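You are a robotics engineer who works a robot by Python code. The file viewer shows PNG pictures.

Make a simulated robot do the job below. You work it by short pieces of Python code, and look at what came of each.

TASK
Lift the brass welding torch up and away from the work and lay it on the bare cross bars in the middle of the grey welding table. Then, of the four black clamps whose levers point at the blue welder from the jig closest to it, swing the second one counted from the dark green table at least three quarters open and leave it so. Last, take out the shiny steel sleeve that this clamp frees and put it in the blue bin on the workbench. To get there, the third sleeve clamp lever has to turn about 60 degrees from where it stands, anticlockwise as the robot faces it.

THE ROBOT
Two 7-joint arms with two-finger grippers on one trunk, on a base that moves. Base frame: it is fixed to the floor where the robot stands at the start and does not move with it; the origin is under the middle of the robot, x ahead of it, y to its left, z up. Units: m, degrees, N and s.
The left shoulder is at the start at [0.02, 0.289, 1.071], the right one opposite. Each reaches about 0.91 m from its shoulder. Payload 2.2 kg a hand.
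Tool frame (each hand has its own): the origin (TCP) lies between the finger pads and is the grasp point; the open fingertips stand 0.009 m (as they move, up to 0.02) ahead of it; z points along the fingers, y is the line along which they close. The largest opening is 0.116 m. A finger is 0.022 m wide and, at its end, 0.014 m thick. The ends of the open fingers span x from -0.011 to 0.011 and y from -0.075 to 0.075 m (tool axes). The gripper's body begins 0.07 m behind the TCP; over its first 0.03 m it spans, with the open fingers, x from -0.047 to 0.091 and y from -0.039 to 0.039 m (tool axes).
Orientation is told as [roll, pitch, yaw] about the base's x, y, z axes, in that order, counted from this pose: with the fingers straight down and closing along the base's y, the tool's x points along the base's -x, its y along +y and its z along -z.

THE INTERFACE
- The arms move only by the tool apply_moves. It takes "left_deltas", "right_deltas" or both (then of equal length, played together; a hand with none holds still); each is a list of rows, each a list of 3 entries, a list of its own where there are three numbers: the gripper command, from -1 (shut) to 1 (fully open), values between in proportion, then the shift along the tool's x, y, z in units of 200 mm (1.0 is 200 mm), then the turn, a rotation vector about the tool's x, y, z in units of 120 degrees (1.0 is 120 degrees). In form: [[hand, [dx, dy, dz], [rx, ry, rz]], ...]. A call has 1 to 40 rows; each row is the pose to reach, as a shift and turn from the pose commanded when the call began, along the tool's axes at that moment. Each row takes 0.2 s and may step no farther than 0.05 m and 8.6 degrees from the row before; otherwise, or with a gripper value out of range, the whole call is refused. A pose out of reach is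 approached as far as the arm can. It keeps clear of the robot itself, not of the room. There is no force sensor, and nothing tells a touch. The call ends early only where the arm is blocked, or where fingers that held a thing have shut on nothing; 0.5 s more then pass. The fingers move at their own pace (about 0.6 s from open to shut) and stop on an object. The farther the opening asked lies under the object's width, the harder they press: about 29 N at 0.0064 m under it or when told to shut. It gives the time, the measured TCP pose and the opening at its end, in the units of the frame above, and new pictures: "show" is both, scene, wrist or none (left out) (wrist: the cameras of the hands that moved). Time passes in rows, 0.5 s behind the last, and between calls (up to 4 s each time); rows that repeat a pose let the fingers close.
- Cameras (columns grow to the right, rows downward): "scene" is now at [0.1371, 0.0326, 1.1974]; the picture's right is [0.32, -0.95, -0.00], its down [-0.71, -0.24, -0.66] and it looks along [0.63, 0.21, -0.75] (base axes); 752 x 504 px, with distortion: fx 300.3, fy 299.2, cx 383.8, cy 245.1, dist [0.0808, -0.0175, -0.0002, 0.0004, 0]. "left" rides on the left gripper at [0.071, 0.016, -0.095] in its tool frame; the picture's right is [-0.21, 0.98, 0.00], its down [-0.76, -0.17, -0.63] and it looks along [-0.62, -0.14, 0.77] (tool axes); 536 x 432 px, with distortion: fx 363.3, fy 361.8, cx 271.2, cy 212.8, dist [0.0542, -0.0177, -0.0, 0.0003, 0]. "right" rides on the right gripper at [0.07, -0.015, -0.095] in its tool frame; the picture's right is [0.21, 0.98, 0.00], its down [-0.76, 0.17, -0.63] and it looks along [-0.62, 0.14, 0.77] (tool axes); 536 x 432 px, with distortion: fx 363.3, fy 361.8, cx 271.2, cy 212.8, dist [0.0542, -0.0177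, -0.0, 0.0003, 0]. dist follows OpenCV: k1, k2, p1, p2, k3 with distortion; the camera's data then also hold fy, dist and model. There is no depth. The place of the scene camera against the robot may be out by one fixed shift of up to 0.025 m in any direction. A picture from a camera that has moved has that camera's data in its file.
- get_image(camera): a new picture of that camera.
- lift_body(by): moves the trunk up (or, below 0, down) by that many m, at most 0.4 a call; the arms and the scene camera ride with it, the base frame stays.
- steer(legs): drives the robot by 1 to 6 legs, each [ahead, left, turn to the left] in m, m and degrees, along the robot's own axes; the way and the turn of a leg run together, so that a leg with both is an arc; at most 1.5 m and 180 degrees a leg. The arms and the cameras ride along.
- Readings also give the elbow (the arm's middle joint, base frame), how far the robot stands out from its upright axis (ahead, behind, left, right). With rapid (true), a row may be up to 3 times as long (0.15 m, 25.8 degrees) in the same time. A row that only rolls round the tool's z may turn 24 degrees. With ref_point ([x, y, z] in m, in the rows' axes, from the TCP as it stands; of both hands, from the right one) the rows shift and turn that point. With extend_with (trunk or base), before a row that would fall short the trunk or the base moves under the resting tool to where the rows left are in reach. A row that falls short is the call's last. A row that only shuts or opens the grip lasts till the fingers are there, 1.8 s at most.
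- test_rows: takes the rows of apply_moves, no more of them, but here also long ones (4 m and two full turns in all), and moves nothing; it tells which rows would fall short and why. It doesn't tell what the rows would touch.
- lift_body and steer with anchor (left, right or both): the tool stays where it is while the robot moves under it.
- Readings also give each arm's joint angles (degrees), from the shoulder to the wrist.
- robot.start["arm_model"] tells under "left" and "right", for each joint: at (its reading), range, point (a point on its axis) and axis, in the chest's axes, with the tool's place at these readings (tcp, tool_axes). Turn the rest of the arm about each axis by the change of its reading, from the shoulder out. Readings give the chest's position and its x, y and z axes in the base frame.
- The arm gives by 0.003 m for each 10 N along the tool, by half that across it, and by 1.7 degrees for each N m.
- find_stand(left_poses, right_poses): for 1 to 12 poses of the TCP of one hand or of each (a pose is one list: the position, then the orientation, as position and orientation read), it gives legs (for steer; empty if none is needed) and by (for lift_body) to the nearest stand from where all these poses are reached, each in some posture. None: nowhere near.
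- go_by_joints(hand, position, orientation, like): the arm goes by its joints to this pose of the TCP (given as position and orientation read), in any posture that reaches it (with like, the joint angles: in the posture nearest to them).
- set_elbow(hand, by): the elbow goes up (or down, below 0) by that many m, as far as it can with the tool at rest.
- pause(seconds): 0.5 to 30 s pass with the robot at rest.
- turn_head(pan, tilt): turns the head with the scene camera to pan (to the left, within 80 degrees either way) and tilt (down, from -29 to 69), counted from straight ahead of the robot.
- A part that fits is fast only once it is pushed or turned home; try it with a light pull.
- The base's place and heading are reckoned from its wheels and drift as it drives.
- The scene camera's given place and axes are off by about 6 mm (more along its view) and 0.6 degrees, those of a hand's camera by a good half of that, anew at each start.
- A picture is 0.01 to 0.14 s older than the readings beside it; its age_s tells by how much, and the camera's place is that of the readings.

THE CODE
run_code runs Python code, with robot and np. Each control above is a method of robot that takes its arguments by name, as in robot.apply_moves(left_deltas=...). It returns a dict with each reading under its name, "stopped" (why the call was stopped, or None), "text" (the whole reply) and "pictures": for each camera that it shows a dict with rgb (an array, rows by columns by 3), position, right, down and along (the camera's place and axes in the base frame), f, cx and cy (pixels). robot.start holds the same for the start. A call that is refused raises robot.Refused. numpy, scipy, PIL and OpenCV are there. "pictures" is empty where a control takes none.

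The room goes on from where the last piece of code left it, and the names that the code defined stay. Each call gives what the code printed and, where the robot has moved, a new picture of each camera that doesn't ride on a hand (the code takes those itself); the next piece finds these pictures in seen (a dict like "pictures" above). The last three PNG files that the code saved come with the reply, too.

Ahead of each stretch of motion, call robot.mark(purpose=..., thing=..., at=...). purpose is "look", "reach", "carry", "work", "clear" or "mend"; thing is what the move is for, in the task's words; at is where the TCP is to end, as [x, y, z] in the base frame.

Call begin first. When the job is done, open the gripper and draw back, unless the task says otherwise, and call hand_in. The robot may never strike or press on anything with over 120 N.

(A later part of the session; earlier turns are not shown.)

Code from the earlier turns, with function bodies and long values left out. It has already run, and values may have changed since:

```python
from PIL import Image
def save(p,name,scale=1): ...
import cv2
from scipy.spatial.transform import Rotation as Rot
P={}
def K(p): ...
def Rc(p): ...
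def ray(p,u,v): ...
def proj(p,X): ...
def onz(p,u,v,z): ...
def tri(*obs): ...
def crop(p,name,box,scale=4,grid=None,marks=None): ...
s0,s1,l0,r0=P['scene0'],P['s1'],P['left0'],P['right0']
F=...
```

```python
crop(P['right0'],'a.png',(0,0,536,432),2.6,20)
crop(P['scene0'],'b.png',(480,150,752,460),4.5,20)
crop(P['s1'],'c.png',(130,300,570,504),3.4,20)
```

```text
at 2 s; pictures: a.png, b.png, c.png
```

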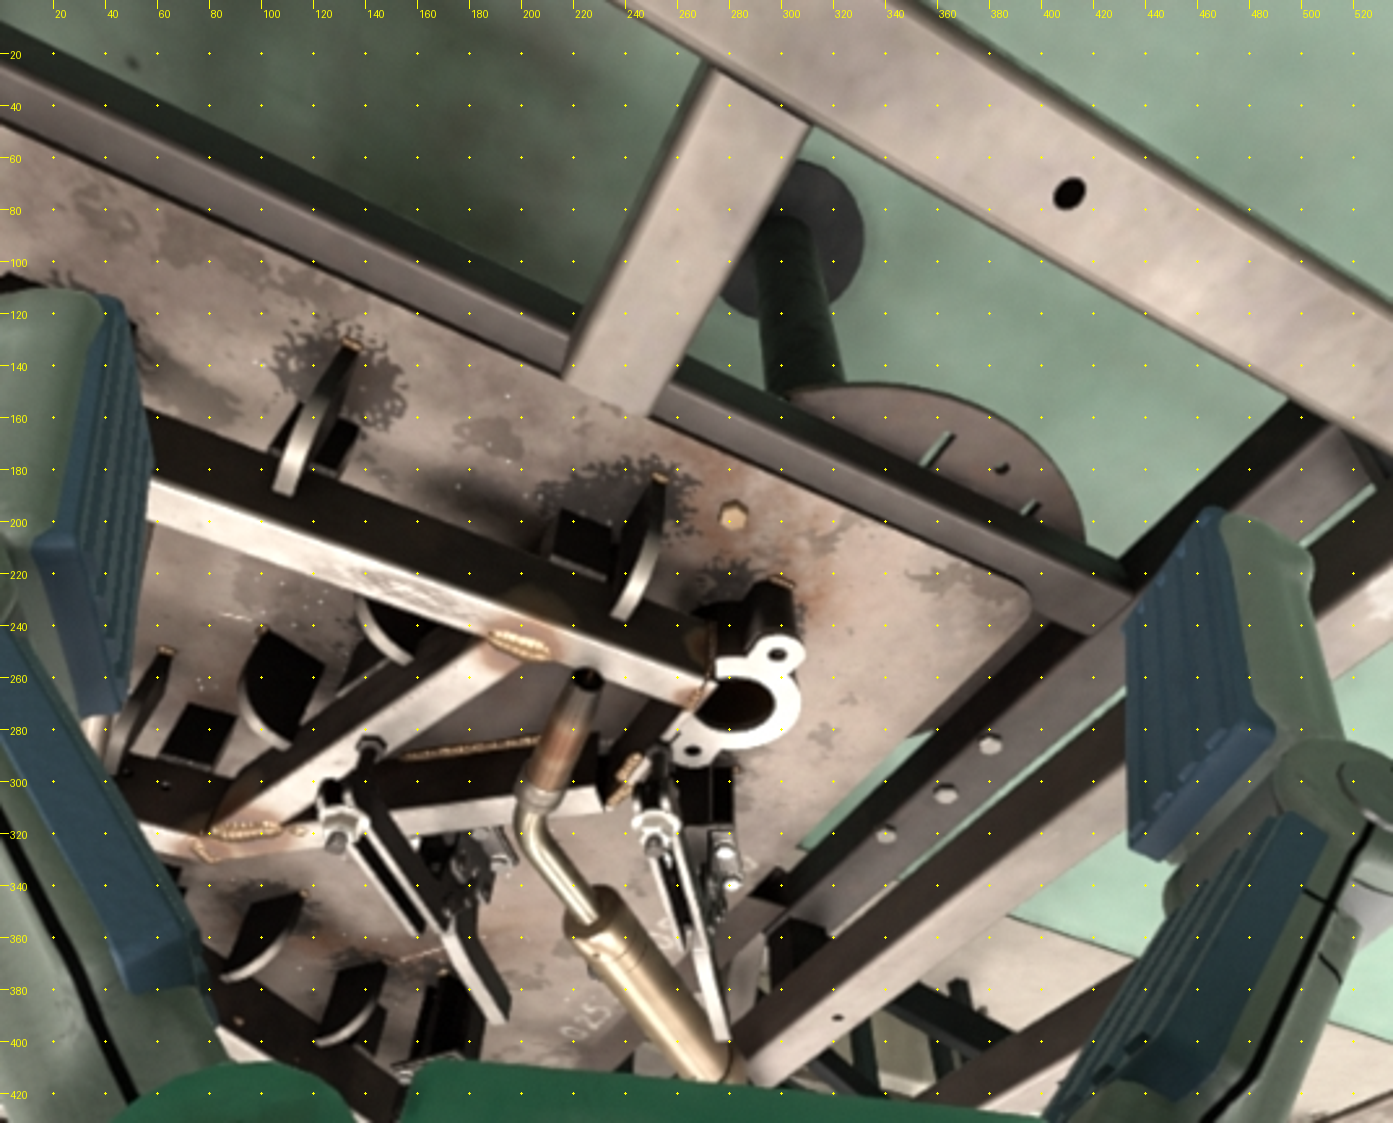

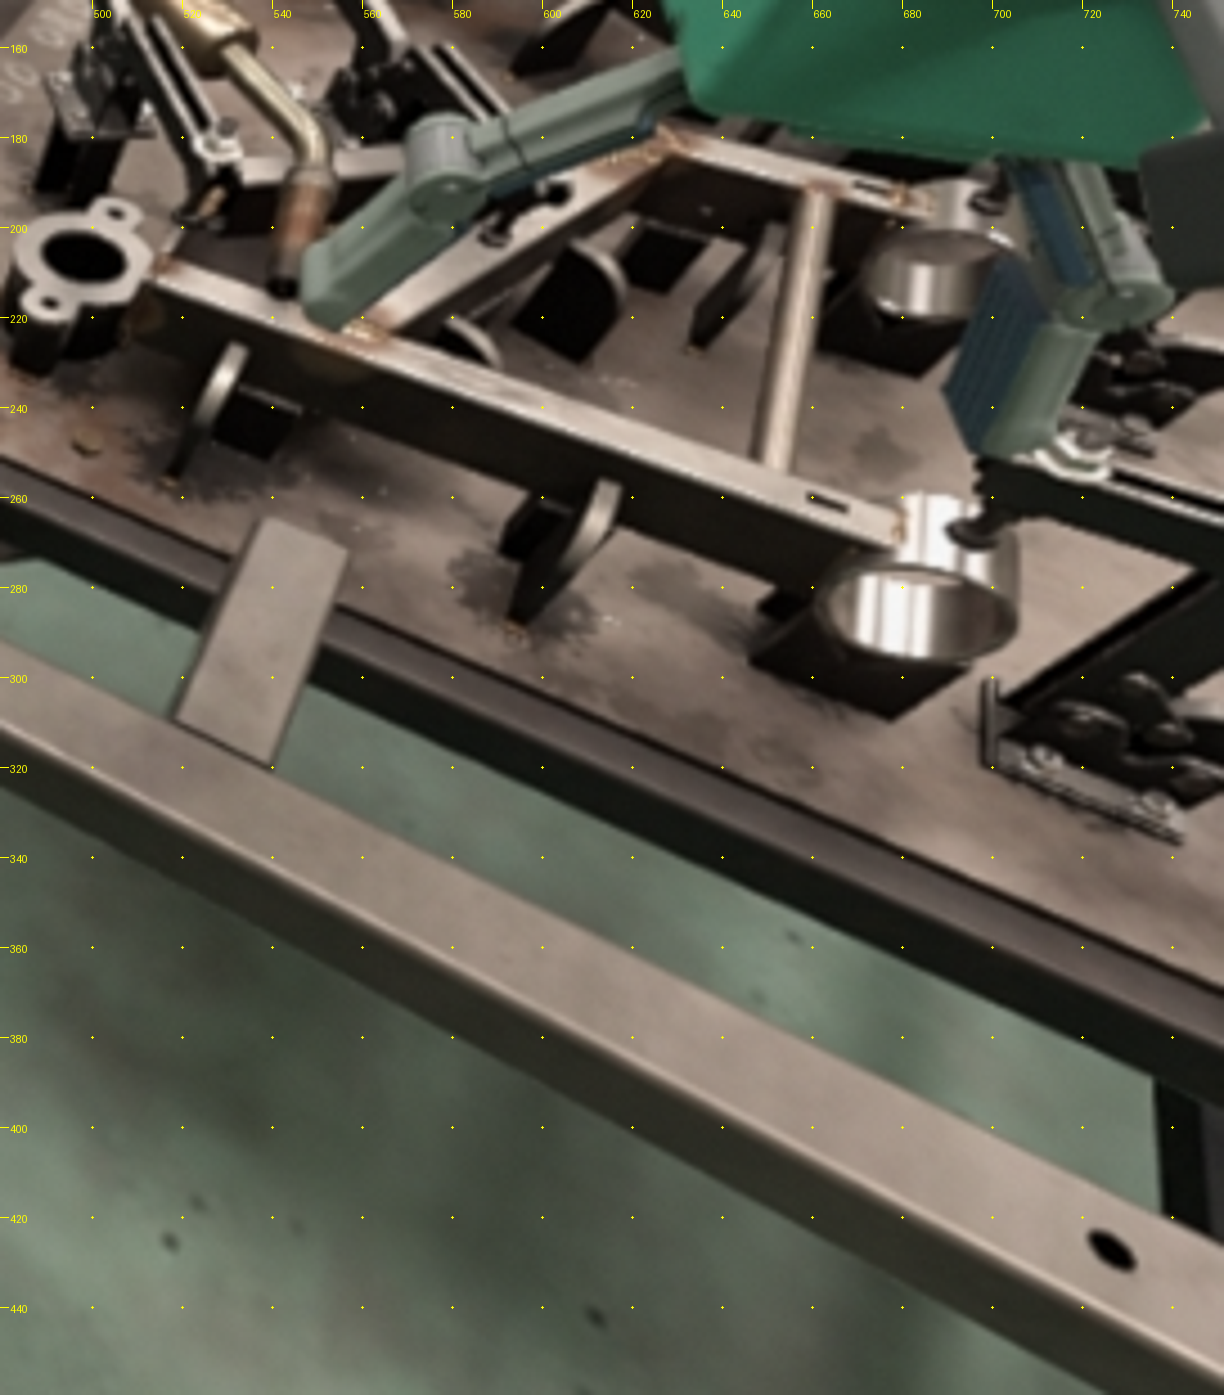

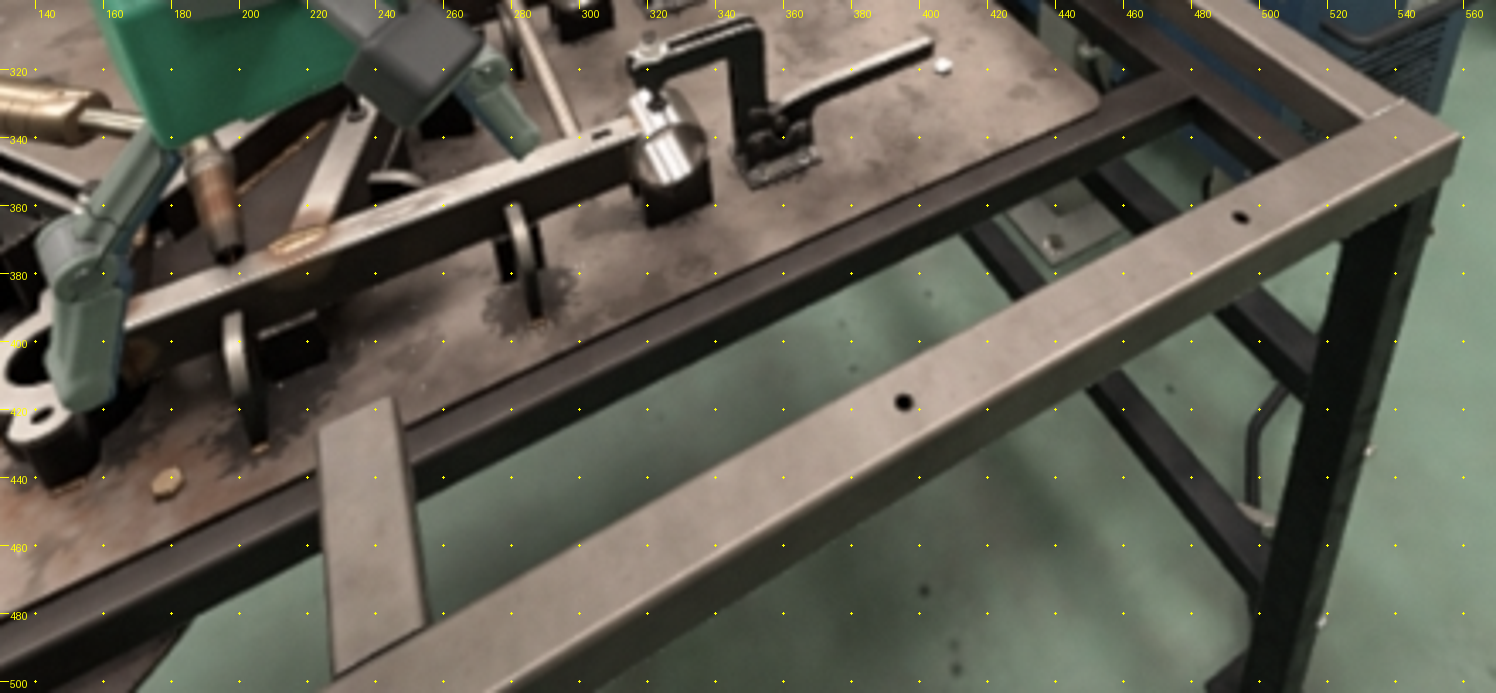

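```python
from scipy.optimize import least_squares
for k in P: P[k]['cam']='scene' if k[0]=='s' else ('left' if k[0]=='l' else 'right'); P[k]['hd']=0.0
F={
'holeFront1':[('scene0',305.5,211.5),('left0',424.5,126.5)],
'holeA1':[('scene0',400.5,195),('left0',225.7,271.3)],
'holeB1':[('scene0',335.2,167.7),('left0',423,281)],
'holeFront2':[('scene0',466.6,293.9),('right0',411,74)],
'holeFront3':[('scene0',726.5,427.4),('s1',395.4,417.8)],
'holeA2':[('scene0',461.6,133),('s1',31.3,358.4),('right0',321.8,391)],
'ear1':[('scene0',490.5,216.7),('right0',298.7,251.3),('s1',141.8,421.5)],
'ear2':[('scene0',505.2,196.9),('right0',266,288.2)],
'tip':[('scene0',542.3,213),('right0',226,260.5),('s1',197,374.5)],
'neck':[('scene0',531,160.2),('right0',227,353),('s1',153.5,334.3)],
'dot':[('scene0',529,152.2),('right0',229,367),('s1',147,327)],
'levertip':[('scene0',497,131.5),('right0',277.7,399.3),('s1',88,330.5)],
'bolt1':[('scene0',427.3,194.3),('right0',380.6,286.3)],
'bolt2':[('scene0',434.4,183.3),('right0',363.3,305.3),('s1',21,447)],
'bolt3':[('scene0',446,174.5),('right0',340.4,320.8),('s1',40.2,419)],
'weldA_l':[('scene0',356.5,229),('left0',251,142.5)],
'weldA_r':[('scene0',372,236),('left0',194.5,139.5)],
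'weldB_r':[('scene0',301.5,201),('left0',457,154)],
'nut':[('scene0',498.8,247),('left0',27.5,238),('right0',281.7,198),('s1',178.6,441.5)],
'stoolhole':[('scene0',432,254.3),('left0',144.3,178),('right0',384.8,179.8)],
'cb1':[('left0',110,365),('right0',278.3,327.5),('s1',121,370.5)],
'cb2':[('left0',133,375),('right0',281.2,339.8),('s1',110.6,365.5)],
'tab1':[('scene0',538.3,264.4),('right0',249,159.7),('s1',223.3,425.6)],
'tab2':[('scene0',556.6,271.7),('right0',216.7,145.3),('s1',244.7,416.3)],
'tack1':[('scene0',517.5,256.8),('right0',253.3,183.3),('s1',206,431.3)],
'tack2':[('scene0',594,289),('right0',134.6,131.8),('s1',287.5,394.5)],
'tack3':[('scene0',633.8,227.5),('right0',63.5,249.5)],
'slot1':[('scene0',663.3,261),('s1',306.5,339)],
'slot2':[('scene0',672.7,191),('s1',283,289)],
'fl1':[('scene0',517.3,425.4),('left0',34,17)],
'fl2':[('scene0',523.5,416.7),('left0',35.3,33.6)],
'fl3':[('scene0',656,357.5),('right0',50.3,23.7),('s1',401.4,473.4)],
}
topF=['holeFront1','holeA1','holeB1','holeFront2','holeFront3','holeA2']
CAL=np.zeros(21)
def corr(p,c=None):
    c=CAL if c is None else c
    i={'scene':0,'left':6,'right':12}[p['cam']]
    R=Rc(p); U,_,Vt=np.linalg.svd(R); R=U@Vt
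    pos=np.array(p['position'])+R@c[i:i+3]
    if p['cam']=='scene': pos=pos+Rot.from_euler('z',p['hd'],degrees=True).apply(c[18:21])
    R2=R@Rot.from_rotvec(c[i+3:i+6]).as_matrix()
    q=dict(p); q['position']=pos;q['right'],q['down'],q['along']=R2.T
    return q
def bundle(F,verbose=True):
    names=list(F)
    X0=np.array([tri(*[(P[k],u,v) for k,u,v in F[n]])[0] for n in names])
    sig=np.array([.004,.004,.006]+[np.radians(.45)]*3+([.002,.002,.003]+[np.radians(.25)]*3)*2+[.012]*3)
    def res(x):
        c=x[:21];zt=x[21];X=x[22:].reshape(-1,3)
        Q={k:corr(P[k],c) for k in set(k for n in names for k,_,_ in F[n])}
        o=list(c/sig)
        for n,Xi in zip(names,X):
            for k,u,v in F[n]: o+=list((proj(Q[k],Xi)[0]-[u,v])/0.5)
            if n in topF:o.append((Xi[2]-zt)/0.001)
            if n.startswith('fl'):o.append(Xi[2]/0.004)
        return np.array(o)
    s=least_squares(res,np.r_[CAL,0.73,X0.ravel()],loss='soft_l1',f_scale=2,x_scale=0.01)
    c=s.x[:21];X=s.x[22:].reshape(-1,3)
    if verbose:
        print('cost',s.cost,'zt',s.x[21]);
        for i,n in zip((0,6,12),('scene','left','right')): print(n,(c[i:i+3]*1000).round(1),np.degrees(c[i+3:i+6]).round(2))
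        print('shift',c[18:]*1000)
        for n,Xi in zip(names,X): print(n,Xi.round(4),[np.linalg.norm(proj(corr(P[k],c),Xi)[0]-[u,v]).round(1) for k,u,v in F[n]])
    return c,dict(zip(names,X))
np.set_printoptions(suppress=True,precision=4,legacy='1.25')
CAL,W=bundle(F)
```

```text
cost 544.0178312251878 zt 0.719878740775908
scene [ 4.1  1.6 -6. ] [ 0.11 -0.18  0.58]
left [ 0.1 -0.3 -1.8] [-0.   -0.09 -0.45]
right [-0.3  0.5  1.3] [-0.22 -0.21 -0.08]
shift [-2.6092 -4.1901 -8.1663]
holeFront1 [0.5738 0.3706 0.7196] [0.6, 0.2]
holeA1 [0.7016 0.1739 0.7202] [0.6, 0.3]
holeB1 [0.7597 0.3777 0.7198] [0.5, 0.2]
holeFront2 [ 0.4627 -0.0199  0.7201] [0.4, 0.2]
holeFront3 [ 0.3668 -0.3593  0.7195] [0.5, 0.7]
holeA2 [1.0406 0.0809 0.72  ] [0.6, 0.1, 0.2]
ear1 [ 0.7242 -0.0462  0.6871] [0.1, 0.0, 0.1]
ear2 [ 0.8111 -0.0738  0.6874] [0.1, 0.0]
tip [ 0.7119 -0.1432  0.7357] [0.2, 0.1, 0.1]
neck [ 0.9076 -0.1129  0.7425] [0.5, 0.5, 1.2]
dot [ 0.9332 -0.1061  0.7505] [0.4, 0.2, 0.1]
levertip [ 0.9845 -0.0166  0.7681] [0.1, 0.1, 0.1]
bolt1 [0.8246 0.1276 0.6367] [0.5, 0.3]
bolt2 [0.8832 0.1195 0.6357] [0.5, 0.5, 0.3]
bolt3 [0.9371 0.0947 0.6362] [0.4, 0.5, 0.3]
weldA_l [0.5619 0.2364 0.7139] [0.1, 0.0]
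weldA_r [0.5475 0.1941 0.719 ] [0.0, 0.0]
weldB_r [0.6054 0.3977 0.7179] [0.3, 0.1]
nut [ 0.6714 -0.0818  0.6441] [0.6, 0.2, 0.1, 0.2]
stoolhole [0.6454 0.0689 0.5915] [0.1, 0.5, 0.8]
cb1 [ 0.862  -0.0427  0.7165] [0.8, 0.8, 0.5]
cb2 [ 0.9025 -0.029   0.7118] [0.3, 0.3, 0.1]
tab1 [ 0.5748 -0.1408  0.721 ] [0.6, 0.7, 0.9]
tab2 [ 0.5689 -0.1743  0.7161] [0.4, 0.1, 0.4]
tack1 [ 0.6581 -0.1238  0.6405] [0.2, 0.1, 0.2]
tack2 [ 0.6172 -0.2757  0.6381] [0.2, 0.4, 0.8]
tack3 [ 0.8632 -0.3939  0.623 ] [0.0, 0.0]
slot1 [ 0.654  -0.3551  0.7209] [0.3, 0.3]
slot2 [ 0.8983 -0.4241  0.7193] [0.2, 0.3]
fl1 [ 0.5018 -0.3156 -0.0008] [0.3, 0.2]
fl2 [ 0.5346 -0.3344  0.0003] [0.2, 0.1]
fl3 [ 0.7273 -0.6654  0.0003] [47.6, 0.6, 49.6]
at 2 s; pictures: none, as the robot has not moved
```

```python
F.pop('fl3')
CAL,W=bundle(F)
C={k:corr(P[k]) for k in P}
def ortho(p,z,x0,x1,y0,y1,ppm=900):
    # up = +x, left = +y
    xs=np.arange(x1,x0,-1/ppm); ys=np.arange(y1,y0,-1/ppm)
    XX,YY=np.meshgrid(xs,ys,indexing='ij')
    pts=np.c_[XX.ravel(),YY.ravel(),np.full(XX.size,z)]
    Y=(pts-p['position'])@Rc(p)
    xn=Y[:,0]/Y[:,2];yn=Y[:,1]/Y[:,2];r2=xn**2+yn**2
    k1,k2,p1,p2,_=p['dist']
    f=1+k1*r2+k2*r2**2
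    u=(xn*f+2*p1*xn*yn+p2*(r2+2*xn**2))*p['f']+p['cx']; v=(yn*f+p1*(r2+2*yn**2)+2*p2*xn*yn)*p['fy']+p['cy']
    bad=(Y[:,2]<0)|(r2>3); u[bad]=-1
    im=cv2.remap(np.array(p['rgb']).astype(np.uint8),u.reshape(XX.shape).astype(np.float32),v.reshape(XX.shape).astype(np.float32),cv2.INTER_CUBIC)
    st=0.1 if ppm>400 else 0.5
    for x in np.arange(np.ceil(x0/st)*st,x1,st):
        i=int((x1-x)*ppm); cv2.putText(im,'%.1f'%x,(0,i),0,0.45,(255,255,0))
        for y in np.arange(np.ceil(y0/st)*st,y1,st):
            j=int((y1-y)*ppm); cv2.circle(im,(j,i),2,(255,255,0),-1)
    for y in np.arange(np.ceil(y0/st)*st,y1,st):
        j=int((y1-y)*ppm); cv2.putText(im,'%.1f'%y,(j-10,12),0,0.45,(255,255,0))
    return im
Image.fromarray(ortho(C['scene0'],0.72,0.2,1.9,-0.6,1.0,800)).save('a.png')
Image.fromarray(ortho(C['s1'],0.72,0.0,1.9,-1.4,0.3,750)).save('b.png')
```

```text
cost 20.361532868350167 zt 0.7227552045464625
scene [ 3.2  1.1 -4.7] [-0.13  0.02  0.57]
left [-0.1 -0.3 -2.7] [ 0.02 -0.16 -0.46]
right [-0.2  0.5  2.1] [-0.24  0.09  0.18]
shift [-1.5188 -0.9224 -5.7203]
holeFront1 [0.5718 0.3693 0.7225] [0.6, 0.1]
holeA1 [0.6984 0.1742 0.723 ] [0.6, 0.3]
holeB1 [0.7559 0.3762 0.7227] [0.6, 0.2]
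holeFront2 [ 0.4624 -0.0184  0.7226] [0.3, 0.1]
holeFront3 [ 0.3658 -0.3562  0.7227] [0.1, 0.1]
holeA2 [1.0345 0.0807 0.723 ] [0.3, 0.1, 0.2]
ear1 [ 0.7215 -0.0446  0.69  ] [0.2, 0.1, 0.0]
ear2 [ 0.8067 -0.0722  0.6907] [0.2, 0.1]
tip [ 0.7086 -0.1411  0.7384] [0.5, 0.3, 0.2]
neck [ 0.9035 -0.1112  0.7444] [0.6, 0.4, 1.0]
dot [ 0.9288 -0.1046  0.7523] [0.2, 0.1, 0.3]
levertip [ 0.9804 -0.0158  0.7698] [0.2, 0.1, 0.2]
bolt1 [0.8205 0.1278 0.641 ] [0.1, 0.1]
bolt2 [0.8777 0.1193 0.6404] [0.2, 0.3, 0.2]
bolt3 [0.9303 0.0945 0.6413] [0.2, 0.3, 0.3]
weldA_l [0.5597 0.2364 0.7173] [0.1, 0.0]
weldA_r [0.5455 0.1945 0.7224] [0.0, 0.0]
weldB_r [0.6032 0.3963 0.7206] [0.2, 0.1]
nut [ 0.6686 -0.0797  0.6476] [0.5, 0.2, 0.1, 0.1]
stoolhole [0.6428 0.07   0.5956] [0.1, 0.4, 0.4]
cb1 [ 0.8583 -0.0414  0.7188] [0.7, 0.7, 0.4]
cb2 [ 0.8986 -0.0279  0.7142] [0.3, 0.3, 0.1]
tab1 [ 0.5729 -0.1385  0.7239] [0.4, 0.5, 0.7]
tab2 [ 0.5664 -0.1716  0.7198] [0.6, 0.1, 0.3]
tack1 [ 0.6544 -0.1214  0.6452] [0.3, 0.2, 0.3]
tack2 [ 0.6113 -0.2703  0.6463] [0.3, 0.2, 0.4]
tack3 [ 0.8295 -0.3744  0.6498] [0.1, 0.1]
slot1 [ 0.6479 -0.3497  0.7272] [0.0, 0.0]
slot2 [ 0.8889 -0.4183  0.7254] [0.1, 0.1]
fl1 [ 0.5003 -0.3173 -0.0008] [0.4, 0.2]
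fl2 [ 0.5332 -0.3363  0.0003] [0.2, 0.2]
at 2 s; pictures: a.png, b.png
```

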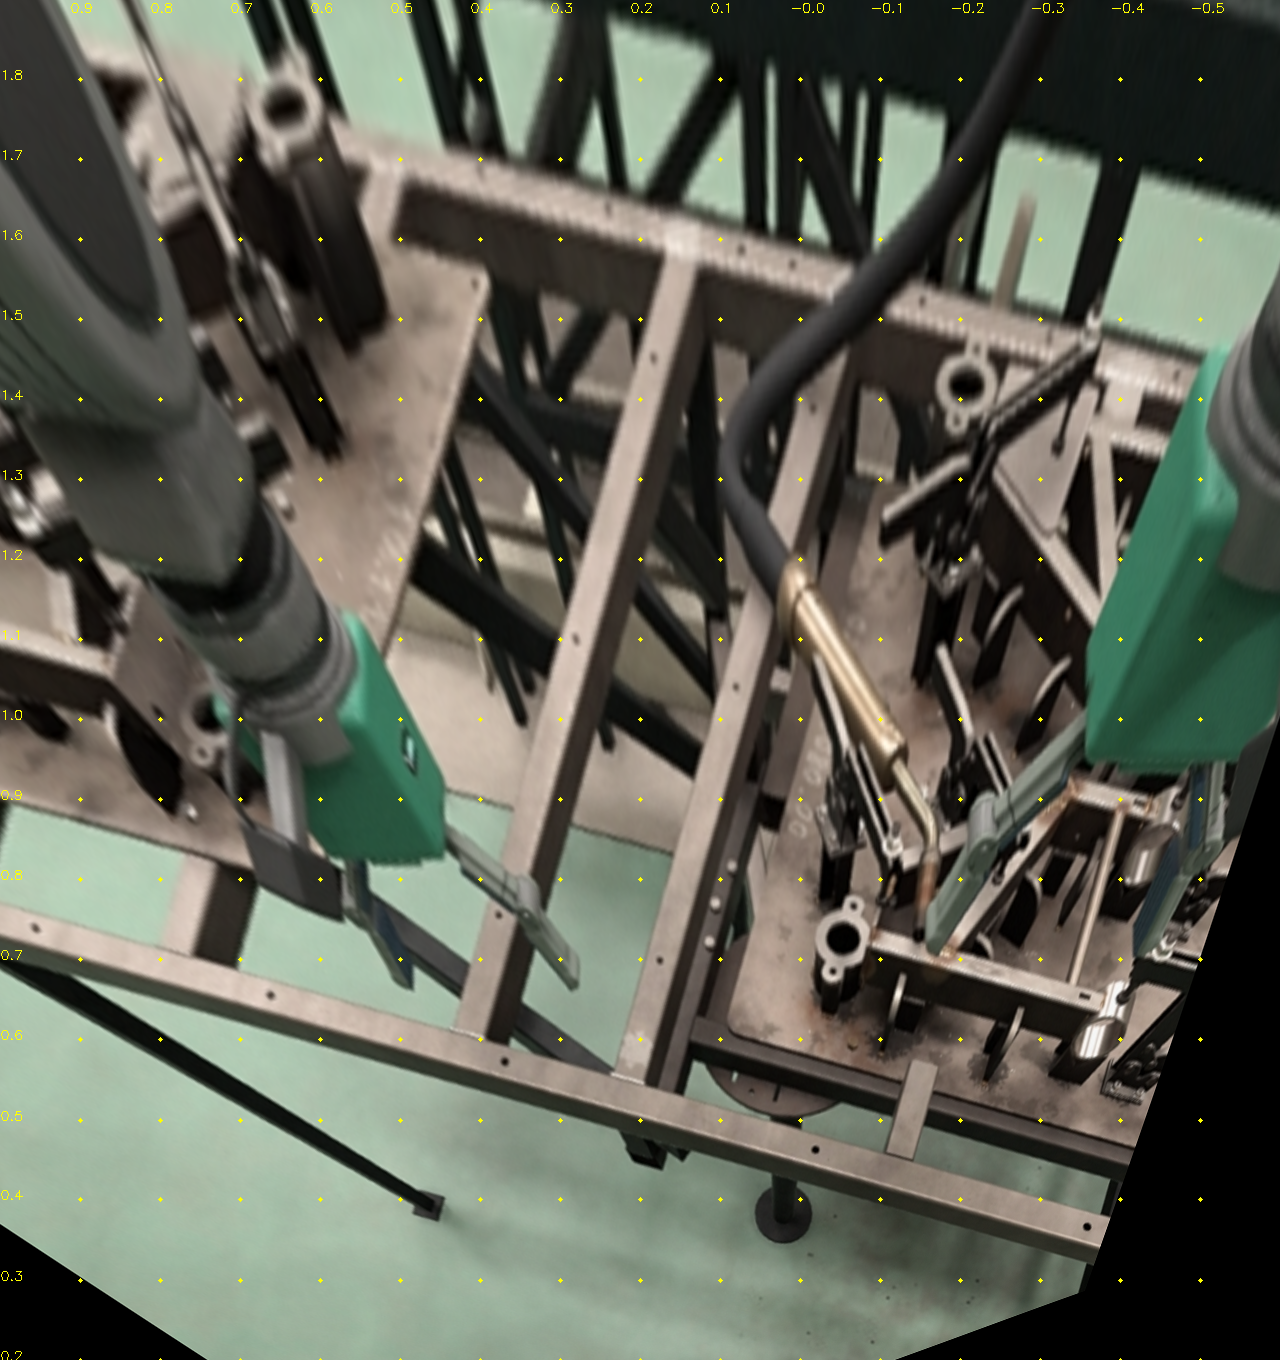

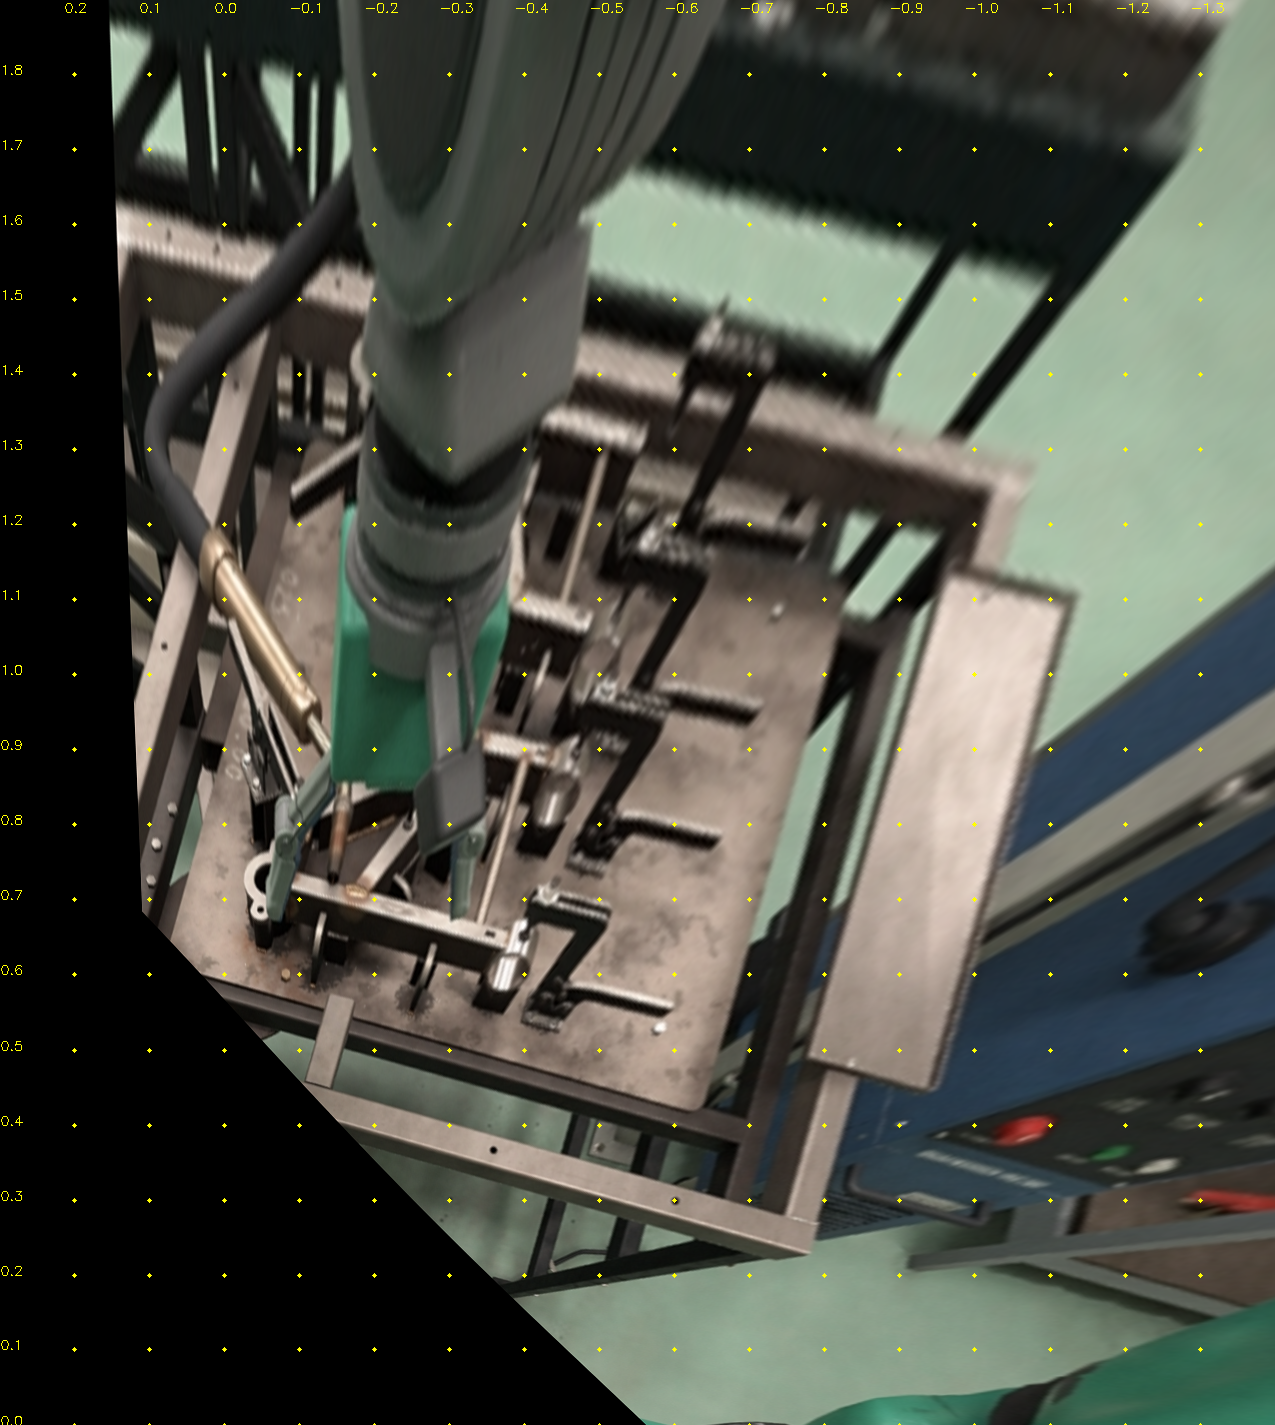

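```python
AM=robot.start['arm_model']
R0=np.diag([-1.,1,-1])
def o2R(o): return Rot.from_euler('xyz',o,degrees=True).as_matrix()@R0
def R2o(R): return Rot.from_matrix(R@R0.T).as_euler('xyz',degrees=True)
def fk(h,q,full=False):
    m=AM[h];R=np.eye(3);t=np.zeros(3);pts=[];axs=[]
    for i in range(7):
        a=np.array(m['axis'][i]);a=a/np.linalg.norm(a);p=np.array(m['point'][i])
        pts.append(R@p+t);axs.append(R@a)
        Ri=cv2.Rodrigues(a*np.radians(q[i]-m['at'][i]))[0]
        t=R@(p-Ri@p)+t;R=R@Ri
    pos=R@np.array(m['tcp'])+t; Rt=R@np.array(m['tool_axes']).T
    return (pos,Rt,np.array(pts),np.array(axs)) if full else (pos,Rt)
for h in ('left','right'):
    pos,Rt,pts,axs=fk(h,[0]*7,True);print(h,pos,'\n',Rt.round(2),'\n',pts,'\n',axs.round(2))
ang=np.degrees(np.arctan2(*(W['holeFront1']-W['holeFront3'])[[1,0]]))-90;print(ang, np.degrees(np.arctan2(*(W['holeA2']-W['holeA1'])[[1,0]])))
TA=-15.75
RT=Rot.from_euler('z',TA,degrees=True).as_matrix()
def T(X): return np.array(X)@RT
def B(X): return np.array(X)@RT.T
for k in W: print(k,T(W[k]))
print('wheel',onz(C['scene0'],345,437,0.06),onz(C['scene0'],470,490,0.06))
for o in ([0,0,30],[0,-30,0],[0,-45,0],[0,-60,0]):
    try: print(o,robot.find_stand(right_poses=[[1.0,-0.055,0.745]+o])['text'])
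    except Exception as e: print(e)
for o in ([0,0,-16],[0,-30,-16],[0,-45,-16],[0,-60,-16],[0,-75,-16]):
    try: print(o,robot.find_stand(right_poses=[[1.04,-0.5,0.72]+o])['text'])
    except Exception as e: print(e)
```

```text
left [ 0.0194  0.2886 -0.9064] 
 [[-1. -0.  0.]
 [-0.  1.  0.]
 [-0.  0. -1.]] 
 [[ 0.0157  0.215   0.0012]
 [ 0.0157  0.288   0.0012]
 [ 0.0162  0.2881 -0.108 ]
 [-0.0141  0.2882 -0.3629]
 [ 0.0176  0.2883 -0.4703]
 [ 0.0185  0.2885 -0.6988]
 [ 0.0187  0.2885 -0.7538]] 
 [[ 0. -1. -0.]
 [ 1. -0.  0.]
 [-0. -0.  1.]
 [-0.  1.  0.]
 [-0. -0.  1.]
 [ 0. -1. -0.]
 [-0. -0.  1.]]
right [ 0.0194 -0.2886 -0.9065] 
 [[-1. -0.  0.]
 [-0.  1.  0.]
 [-0.  0. -1.]] 
 [[ 0.0157 -0.2162  0.001 ]
 [ 0.0157 -0.2892  0.001 ]
 [ 0.0162 -0.2892 -0.1082]
 [-0.0141 -0.289  -0.3631]
 [ 0.0176 -0.2889 -0.4705]
 [ 0.0185 -0.2888 -0.6989]
 [ 0.0188 -0.2887 -0.7539]] 
 [[ 0. -1. -0.]
 [-1.  0. -0.]
 [ 0.  0. -1.]
 [-0.  1.  0.]
 [ 0.  0. -1.]
 [ 0. -1. -0.]
 [ 0.  0. -1.]]
-15.845772639811528 -15.543739031598882
holeFront1 [0.4501 0.5106 0.7225]
holeA1 [0.6249 0.3573 0.723 ]
holeB1 [0.6254 0.5672 0.7227]
holeFront2 [0.45   0.1078 0.7226]
holeFront3 [ 0.4488 -0.2435  0.7227]
holeA2 [0.9738 0.3585 0.723 ]
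ear1 [0.7065 0.1529 0.69  ]
ear2 [0.796  0.1495 0.6907]
tip [0.7202 0.0566 0.7384]
neck [0.8997 0.1382 0.7444]
dot [0.9223 0.1515 0.7523]
levertip [0.9479 0.2509 0.7698]
bolt1 [0.755  0.3457 0.641 ]
bolt2 [0.8124 0.3531 0.6404]
bolt3 [0.8698 0.3435 0.6413]
weldA_l [0.4745 0.3795 0.7173]
weldA_r [0.4722 0.3353 0.7224]
weldB_r [0.473  0.5451 0.7206]
nut [0.6651 0.1047 0.6476]
stoolhole [0.5997 0.2419 0.5956]
cb1 [0.8373 0.1932 0.7188]
cb2 [0.8724 0.2171 0.7142]
tab1 [0.589  0.0222 0.7239]
tab2 [ 0.5918 -0.0114  0.7198]
tack1 [0.6628 0.0608 0.6452]
tack2 [ 0.6617 -0.0942  0.6463]
tack3 [ 0.9    -0.1352  0.6498]
slot1 [ 0.7185 -0.1607  0.7272]
slot2 [ 0.9691 -0.1613  0.7254]
fl1 [ 0.5676 -0.1696 -0.0008]
fl2 [ 0.6044 -0.1789  0.0003]
wheel [0.2735 0.2119 0.06  ] [ 0.2729 -0.1757  0.06  ]
[0, 0, 30] legs: [[0.375, 0.15, 0.0], [0.0, 0.0, 15.0]]
by: 0.0
[0, -30, 0] legs: [[0.375, 0.15, 0.0]]
by: 0.0
[0, -45, 0] legs: [[0.3, 0.075, 0.0]]
by: -0.1
[0, -60, 0] legs: [[0.3, 0.15, 0.0]]
by: 0.0
[0, 0, -16] legs: [[0.3, -0.15, 0.0], [0.0, 0.0, 60.0]]
by: 0.0
[0, -30, -16] legs: [[0.3, -0.075, 0.0], [0.0, 0.0, 15.0]]
by: -0.1
[0, -45, -16] legs: [[0.3, -0.075, 0.0], [0.0, 0.0, 15.0]]
by: 0.0
[0, -60, -16] legs: [[0.3, 0.0, 0.0], [0.0, 0.0, 15.0]]
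by: 0.0
[0, -75, -16] legs: [[0.3, -0.15, 0.0]]
by: -0.1
at 2 s; pictures: scene
```

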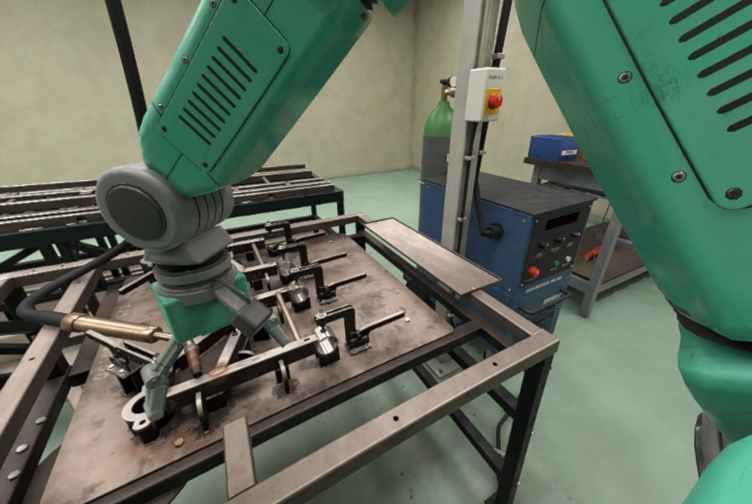

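```python
for x in (1.1,1.2,1.3):
    print(x,robot.find_stand(right_poses=[[x,-0.3,0.75,0,0,0]])['text'])
robot.mark(purpose="look",thing="room between the trunk and the grey welding table",at=[0.4511,-0.1409,0.9472])
r=robot.turn_head(pan=-10,tilt=69)
def keep(name,p,cam,r=None):
    p=dict(p);p['cam']=cam;p['hd']=ST['robot x, y, heading'][2];P[name]=p;C[name]=corr(p);return C[name]
ST=r
keep('s2',r['pictures']['scene'],'scene'); save(P['s2'],'a.png',2); print(r['text']);print(P['s2']['position'])
```

```text
1.1 legs: [[0.3, -0.075, 0.0], [0.0, 0.0, 60.0]]
by: 0.0
1.2 legs: [[0.9, 0.45, 0.0]]
by: 0.0
1.3 legs: [[0.9, 0.45, 0.0], [0.0, 0.0, 15.0]]
by: 0.0
time: 3.1
left_position: [0.4977, 0.2691, 0.8844]
left_orientation: [0.0, 0.1, 0.1]
left_opening: 0.1144
left_joint angles: [142.6, 2.9, 5.5, 105.5, -9.2, -37.6, 10.0]
left_elbow: [0.2661, 0.3065, 1.3445]
right_position: [0.4512, -0.1409, 0.9475]
right_orientation: [-0.1, 0.1, 0.0]
right_opening: 0.1144
right_joint angles: [149.6, 1.4, 25.4, 108.6, -19.4, -45.5, 35.4]
right_elbow: [0.2294, -0.2848, 1.3736]
trunk travel left (down, up): [-0.214, 0.276]
robot x, y, heading: [0.0031, -0.0008, 0.0]
stands out: [0.55, 0.308, 0.358, 0.354]
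chest position: [0.0055, 0.0017, 1.0701]
chest axes: [[1.0, 0.0, -0.0041], [0.0, 1.0, -0.0005], [0.0041, 0.0005, 1.0]]
head pan, tilt: [-10.0, 57.2]
cut short: leg 1
[ 0.1283 -0.0144  1.1827]
at 3 s; pictures: scene, a.png
```

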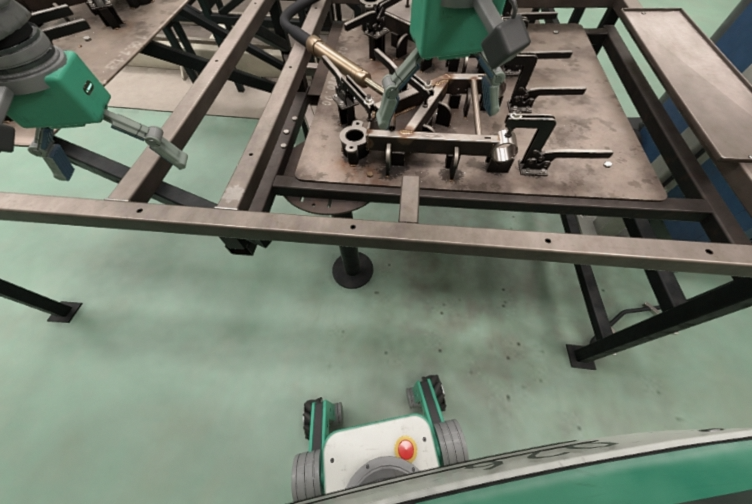

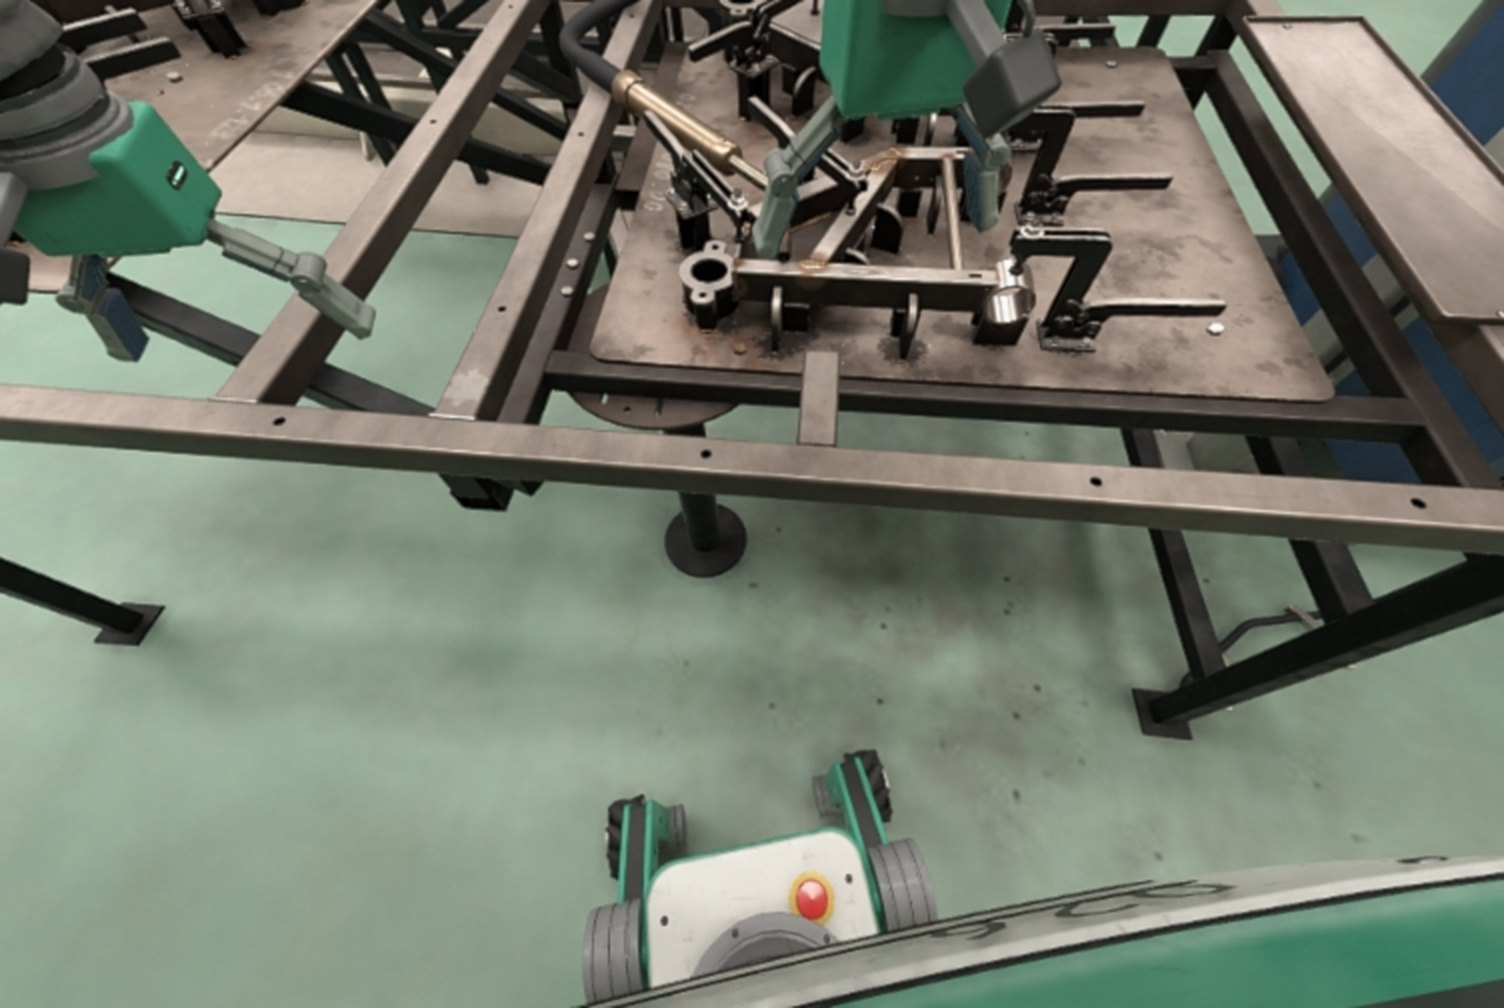

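```python
robot.mark(purpose="look",thing="hose of the brass welding torch",at=[0.4511,-0.1409,0.9472])
r=robot.turn_head(pan=8,tilt=8);ST=r
keep('s3',r['pictures']['scene'],'scene'); save(P['s3'],'a.png',2); print(r['head pan, tilt'],r['stopped']);print(P['s3']['position'])
crop(P['s2'],'b.png',(270,0,430,160),8,20)
crop(P['s2'],'c.png',(470,0,650,190),7,20)
```

```text
[8.0, 7.9] None
[0.1654 0.0179 1.2787]
at 5 s; pictures: scene, a.png, b.png, c.png
```

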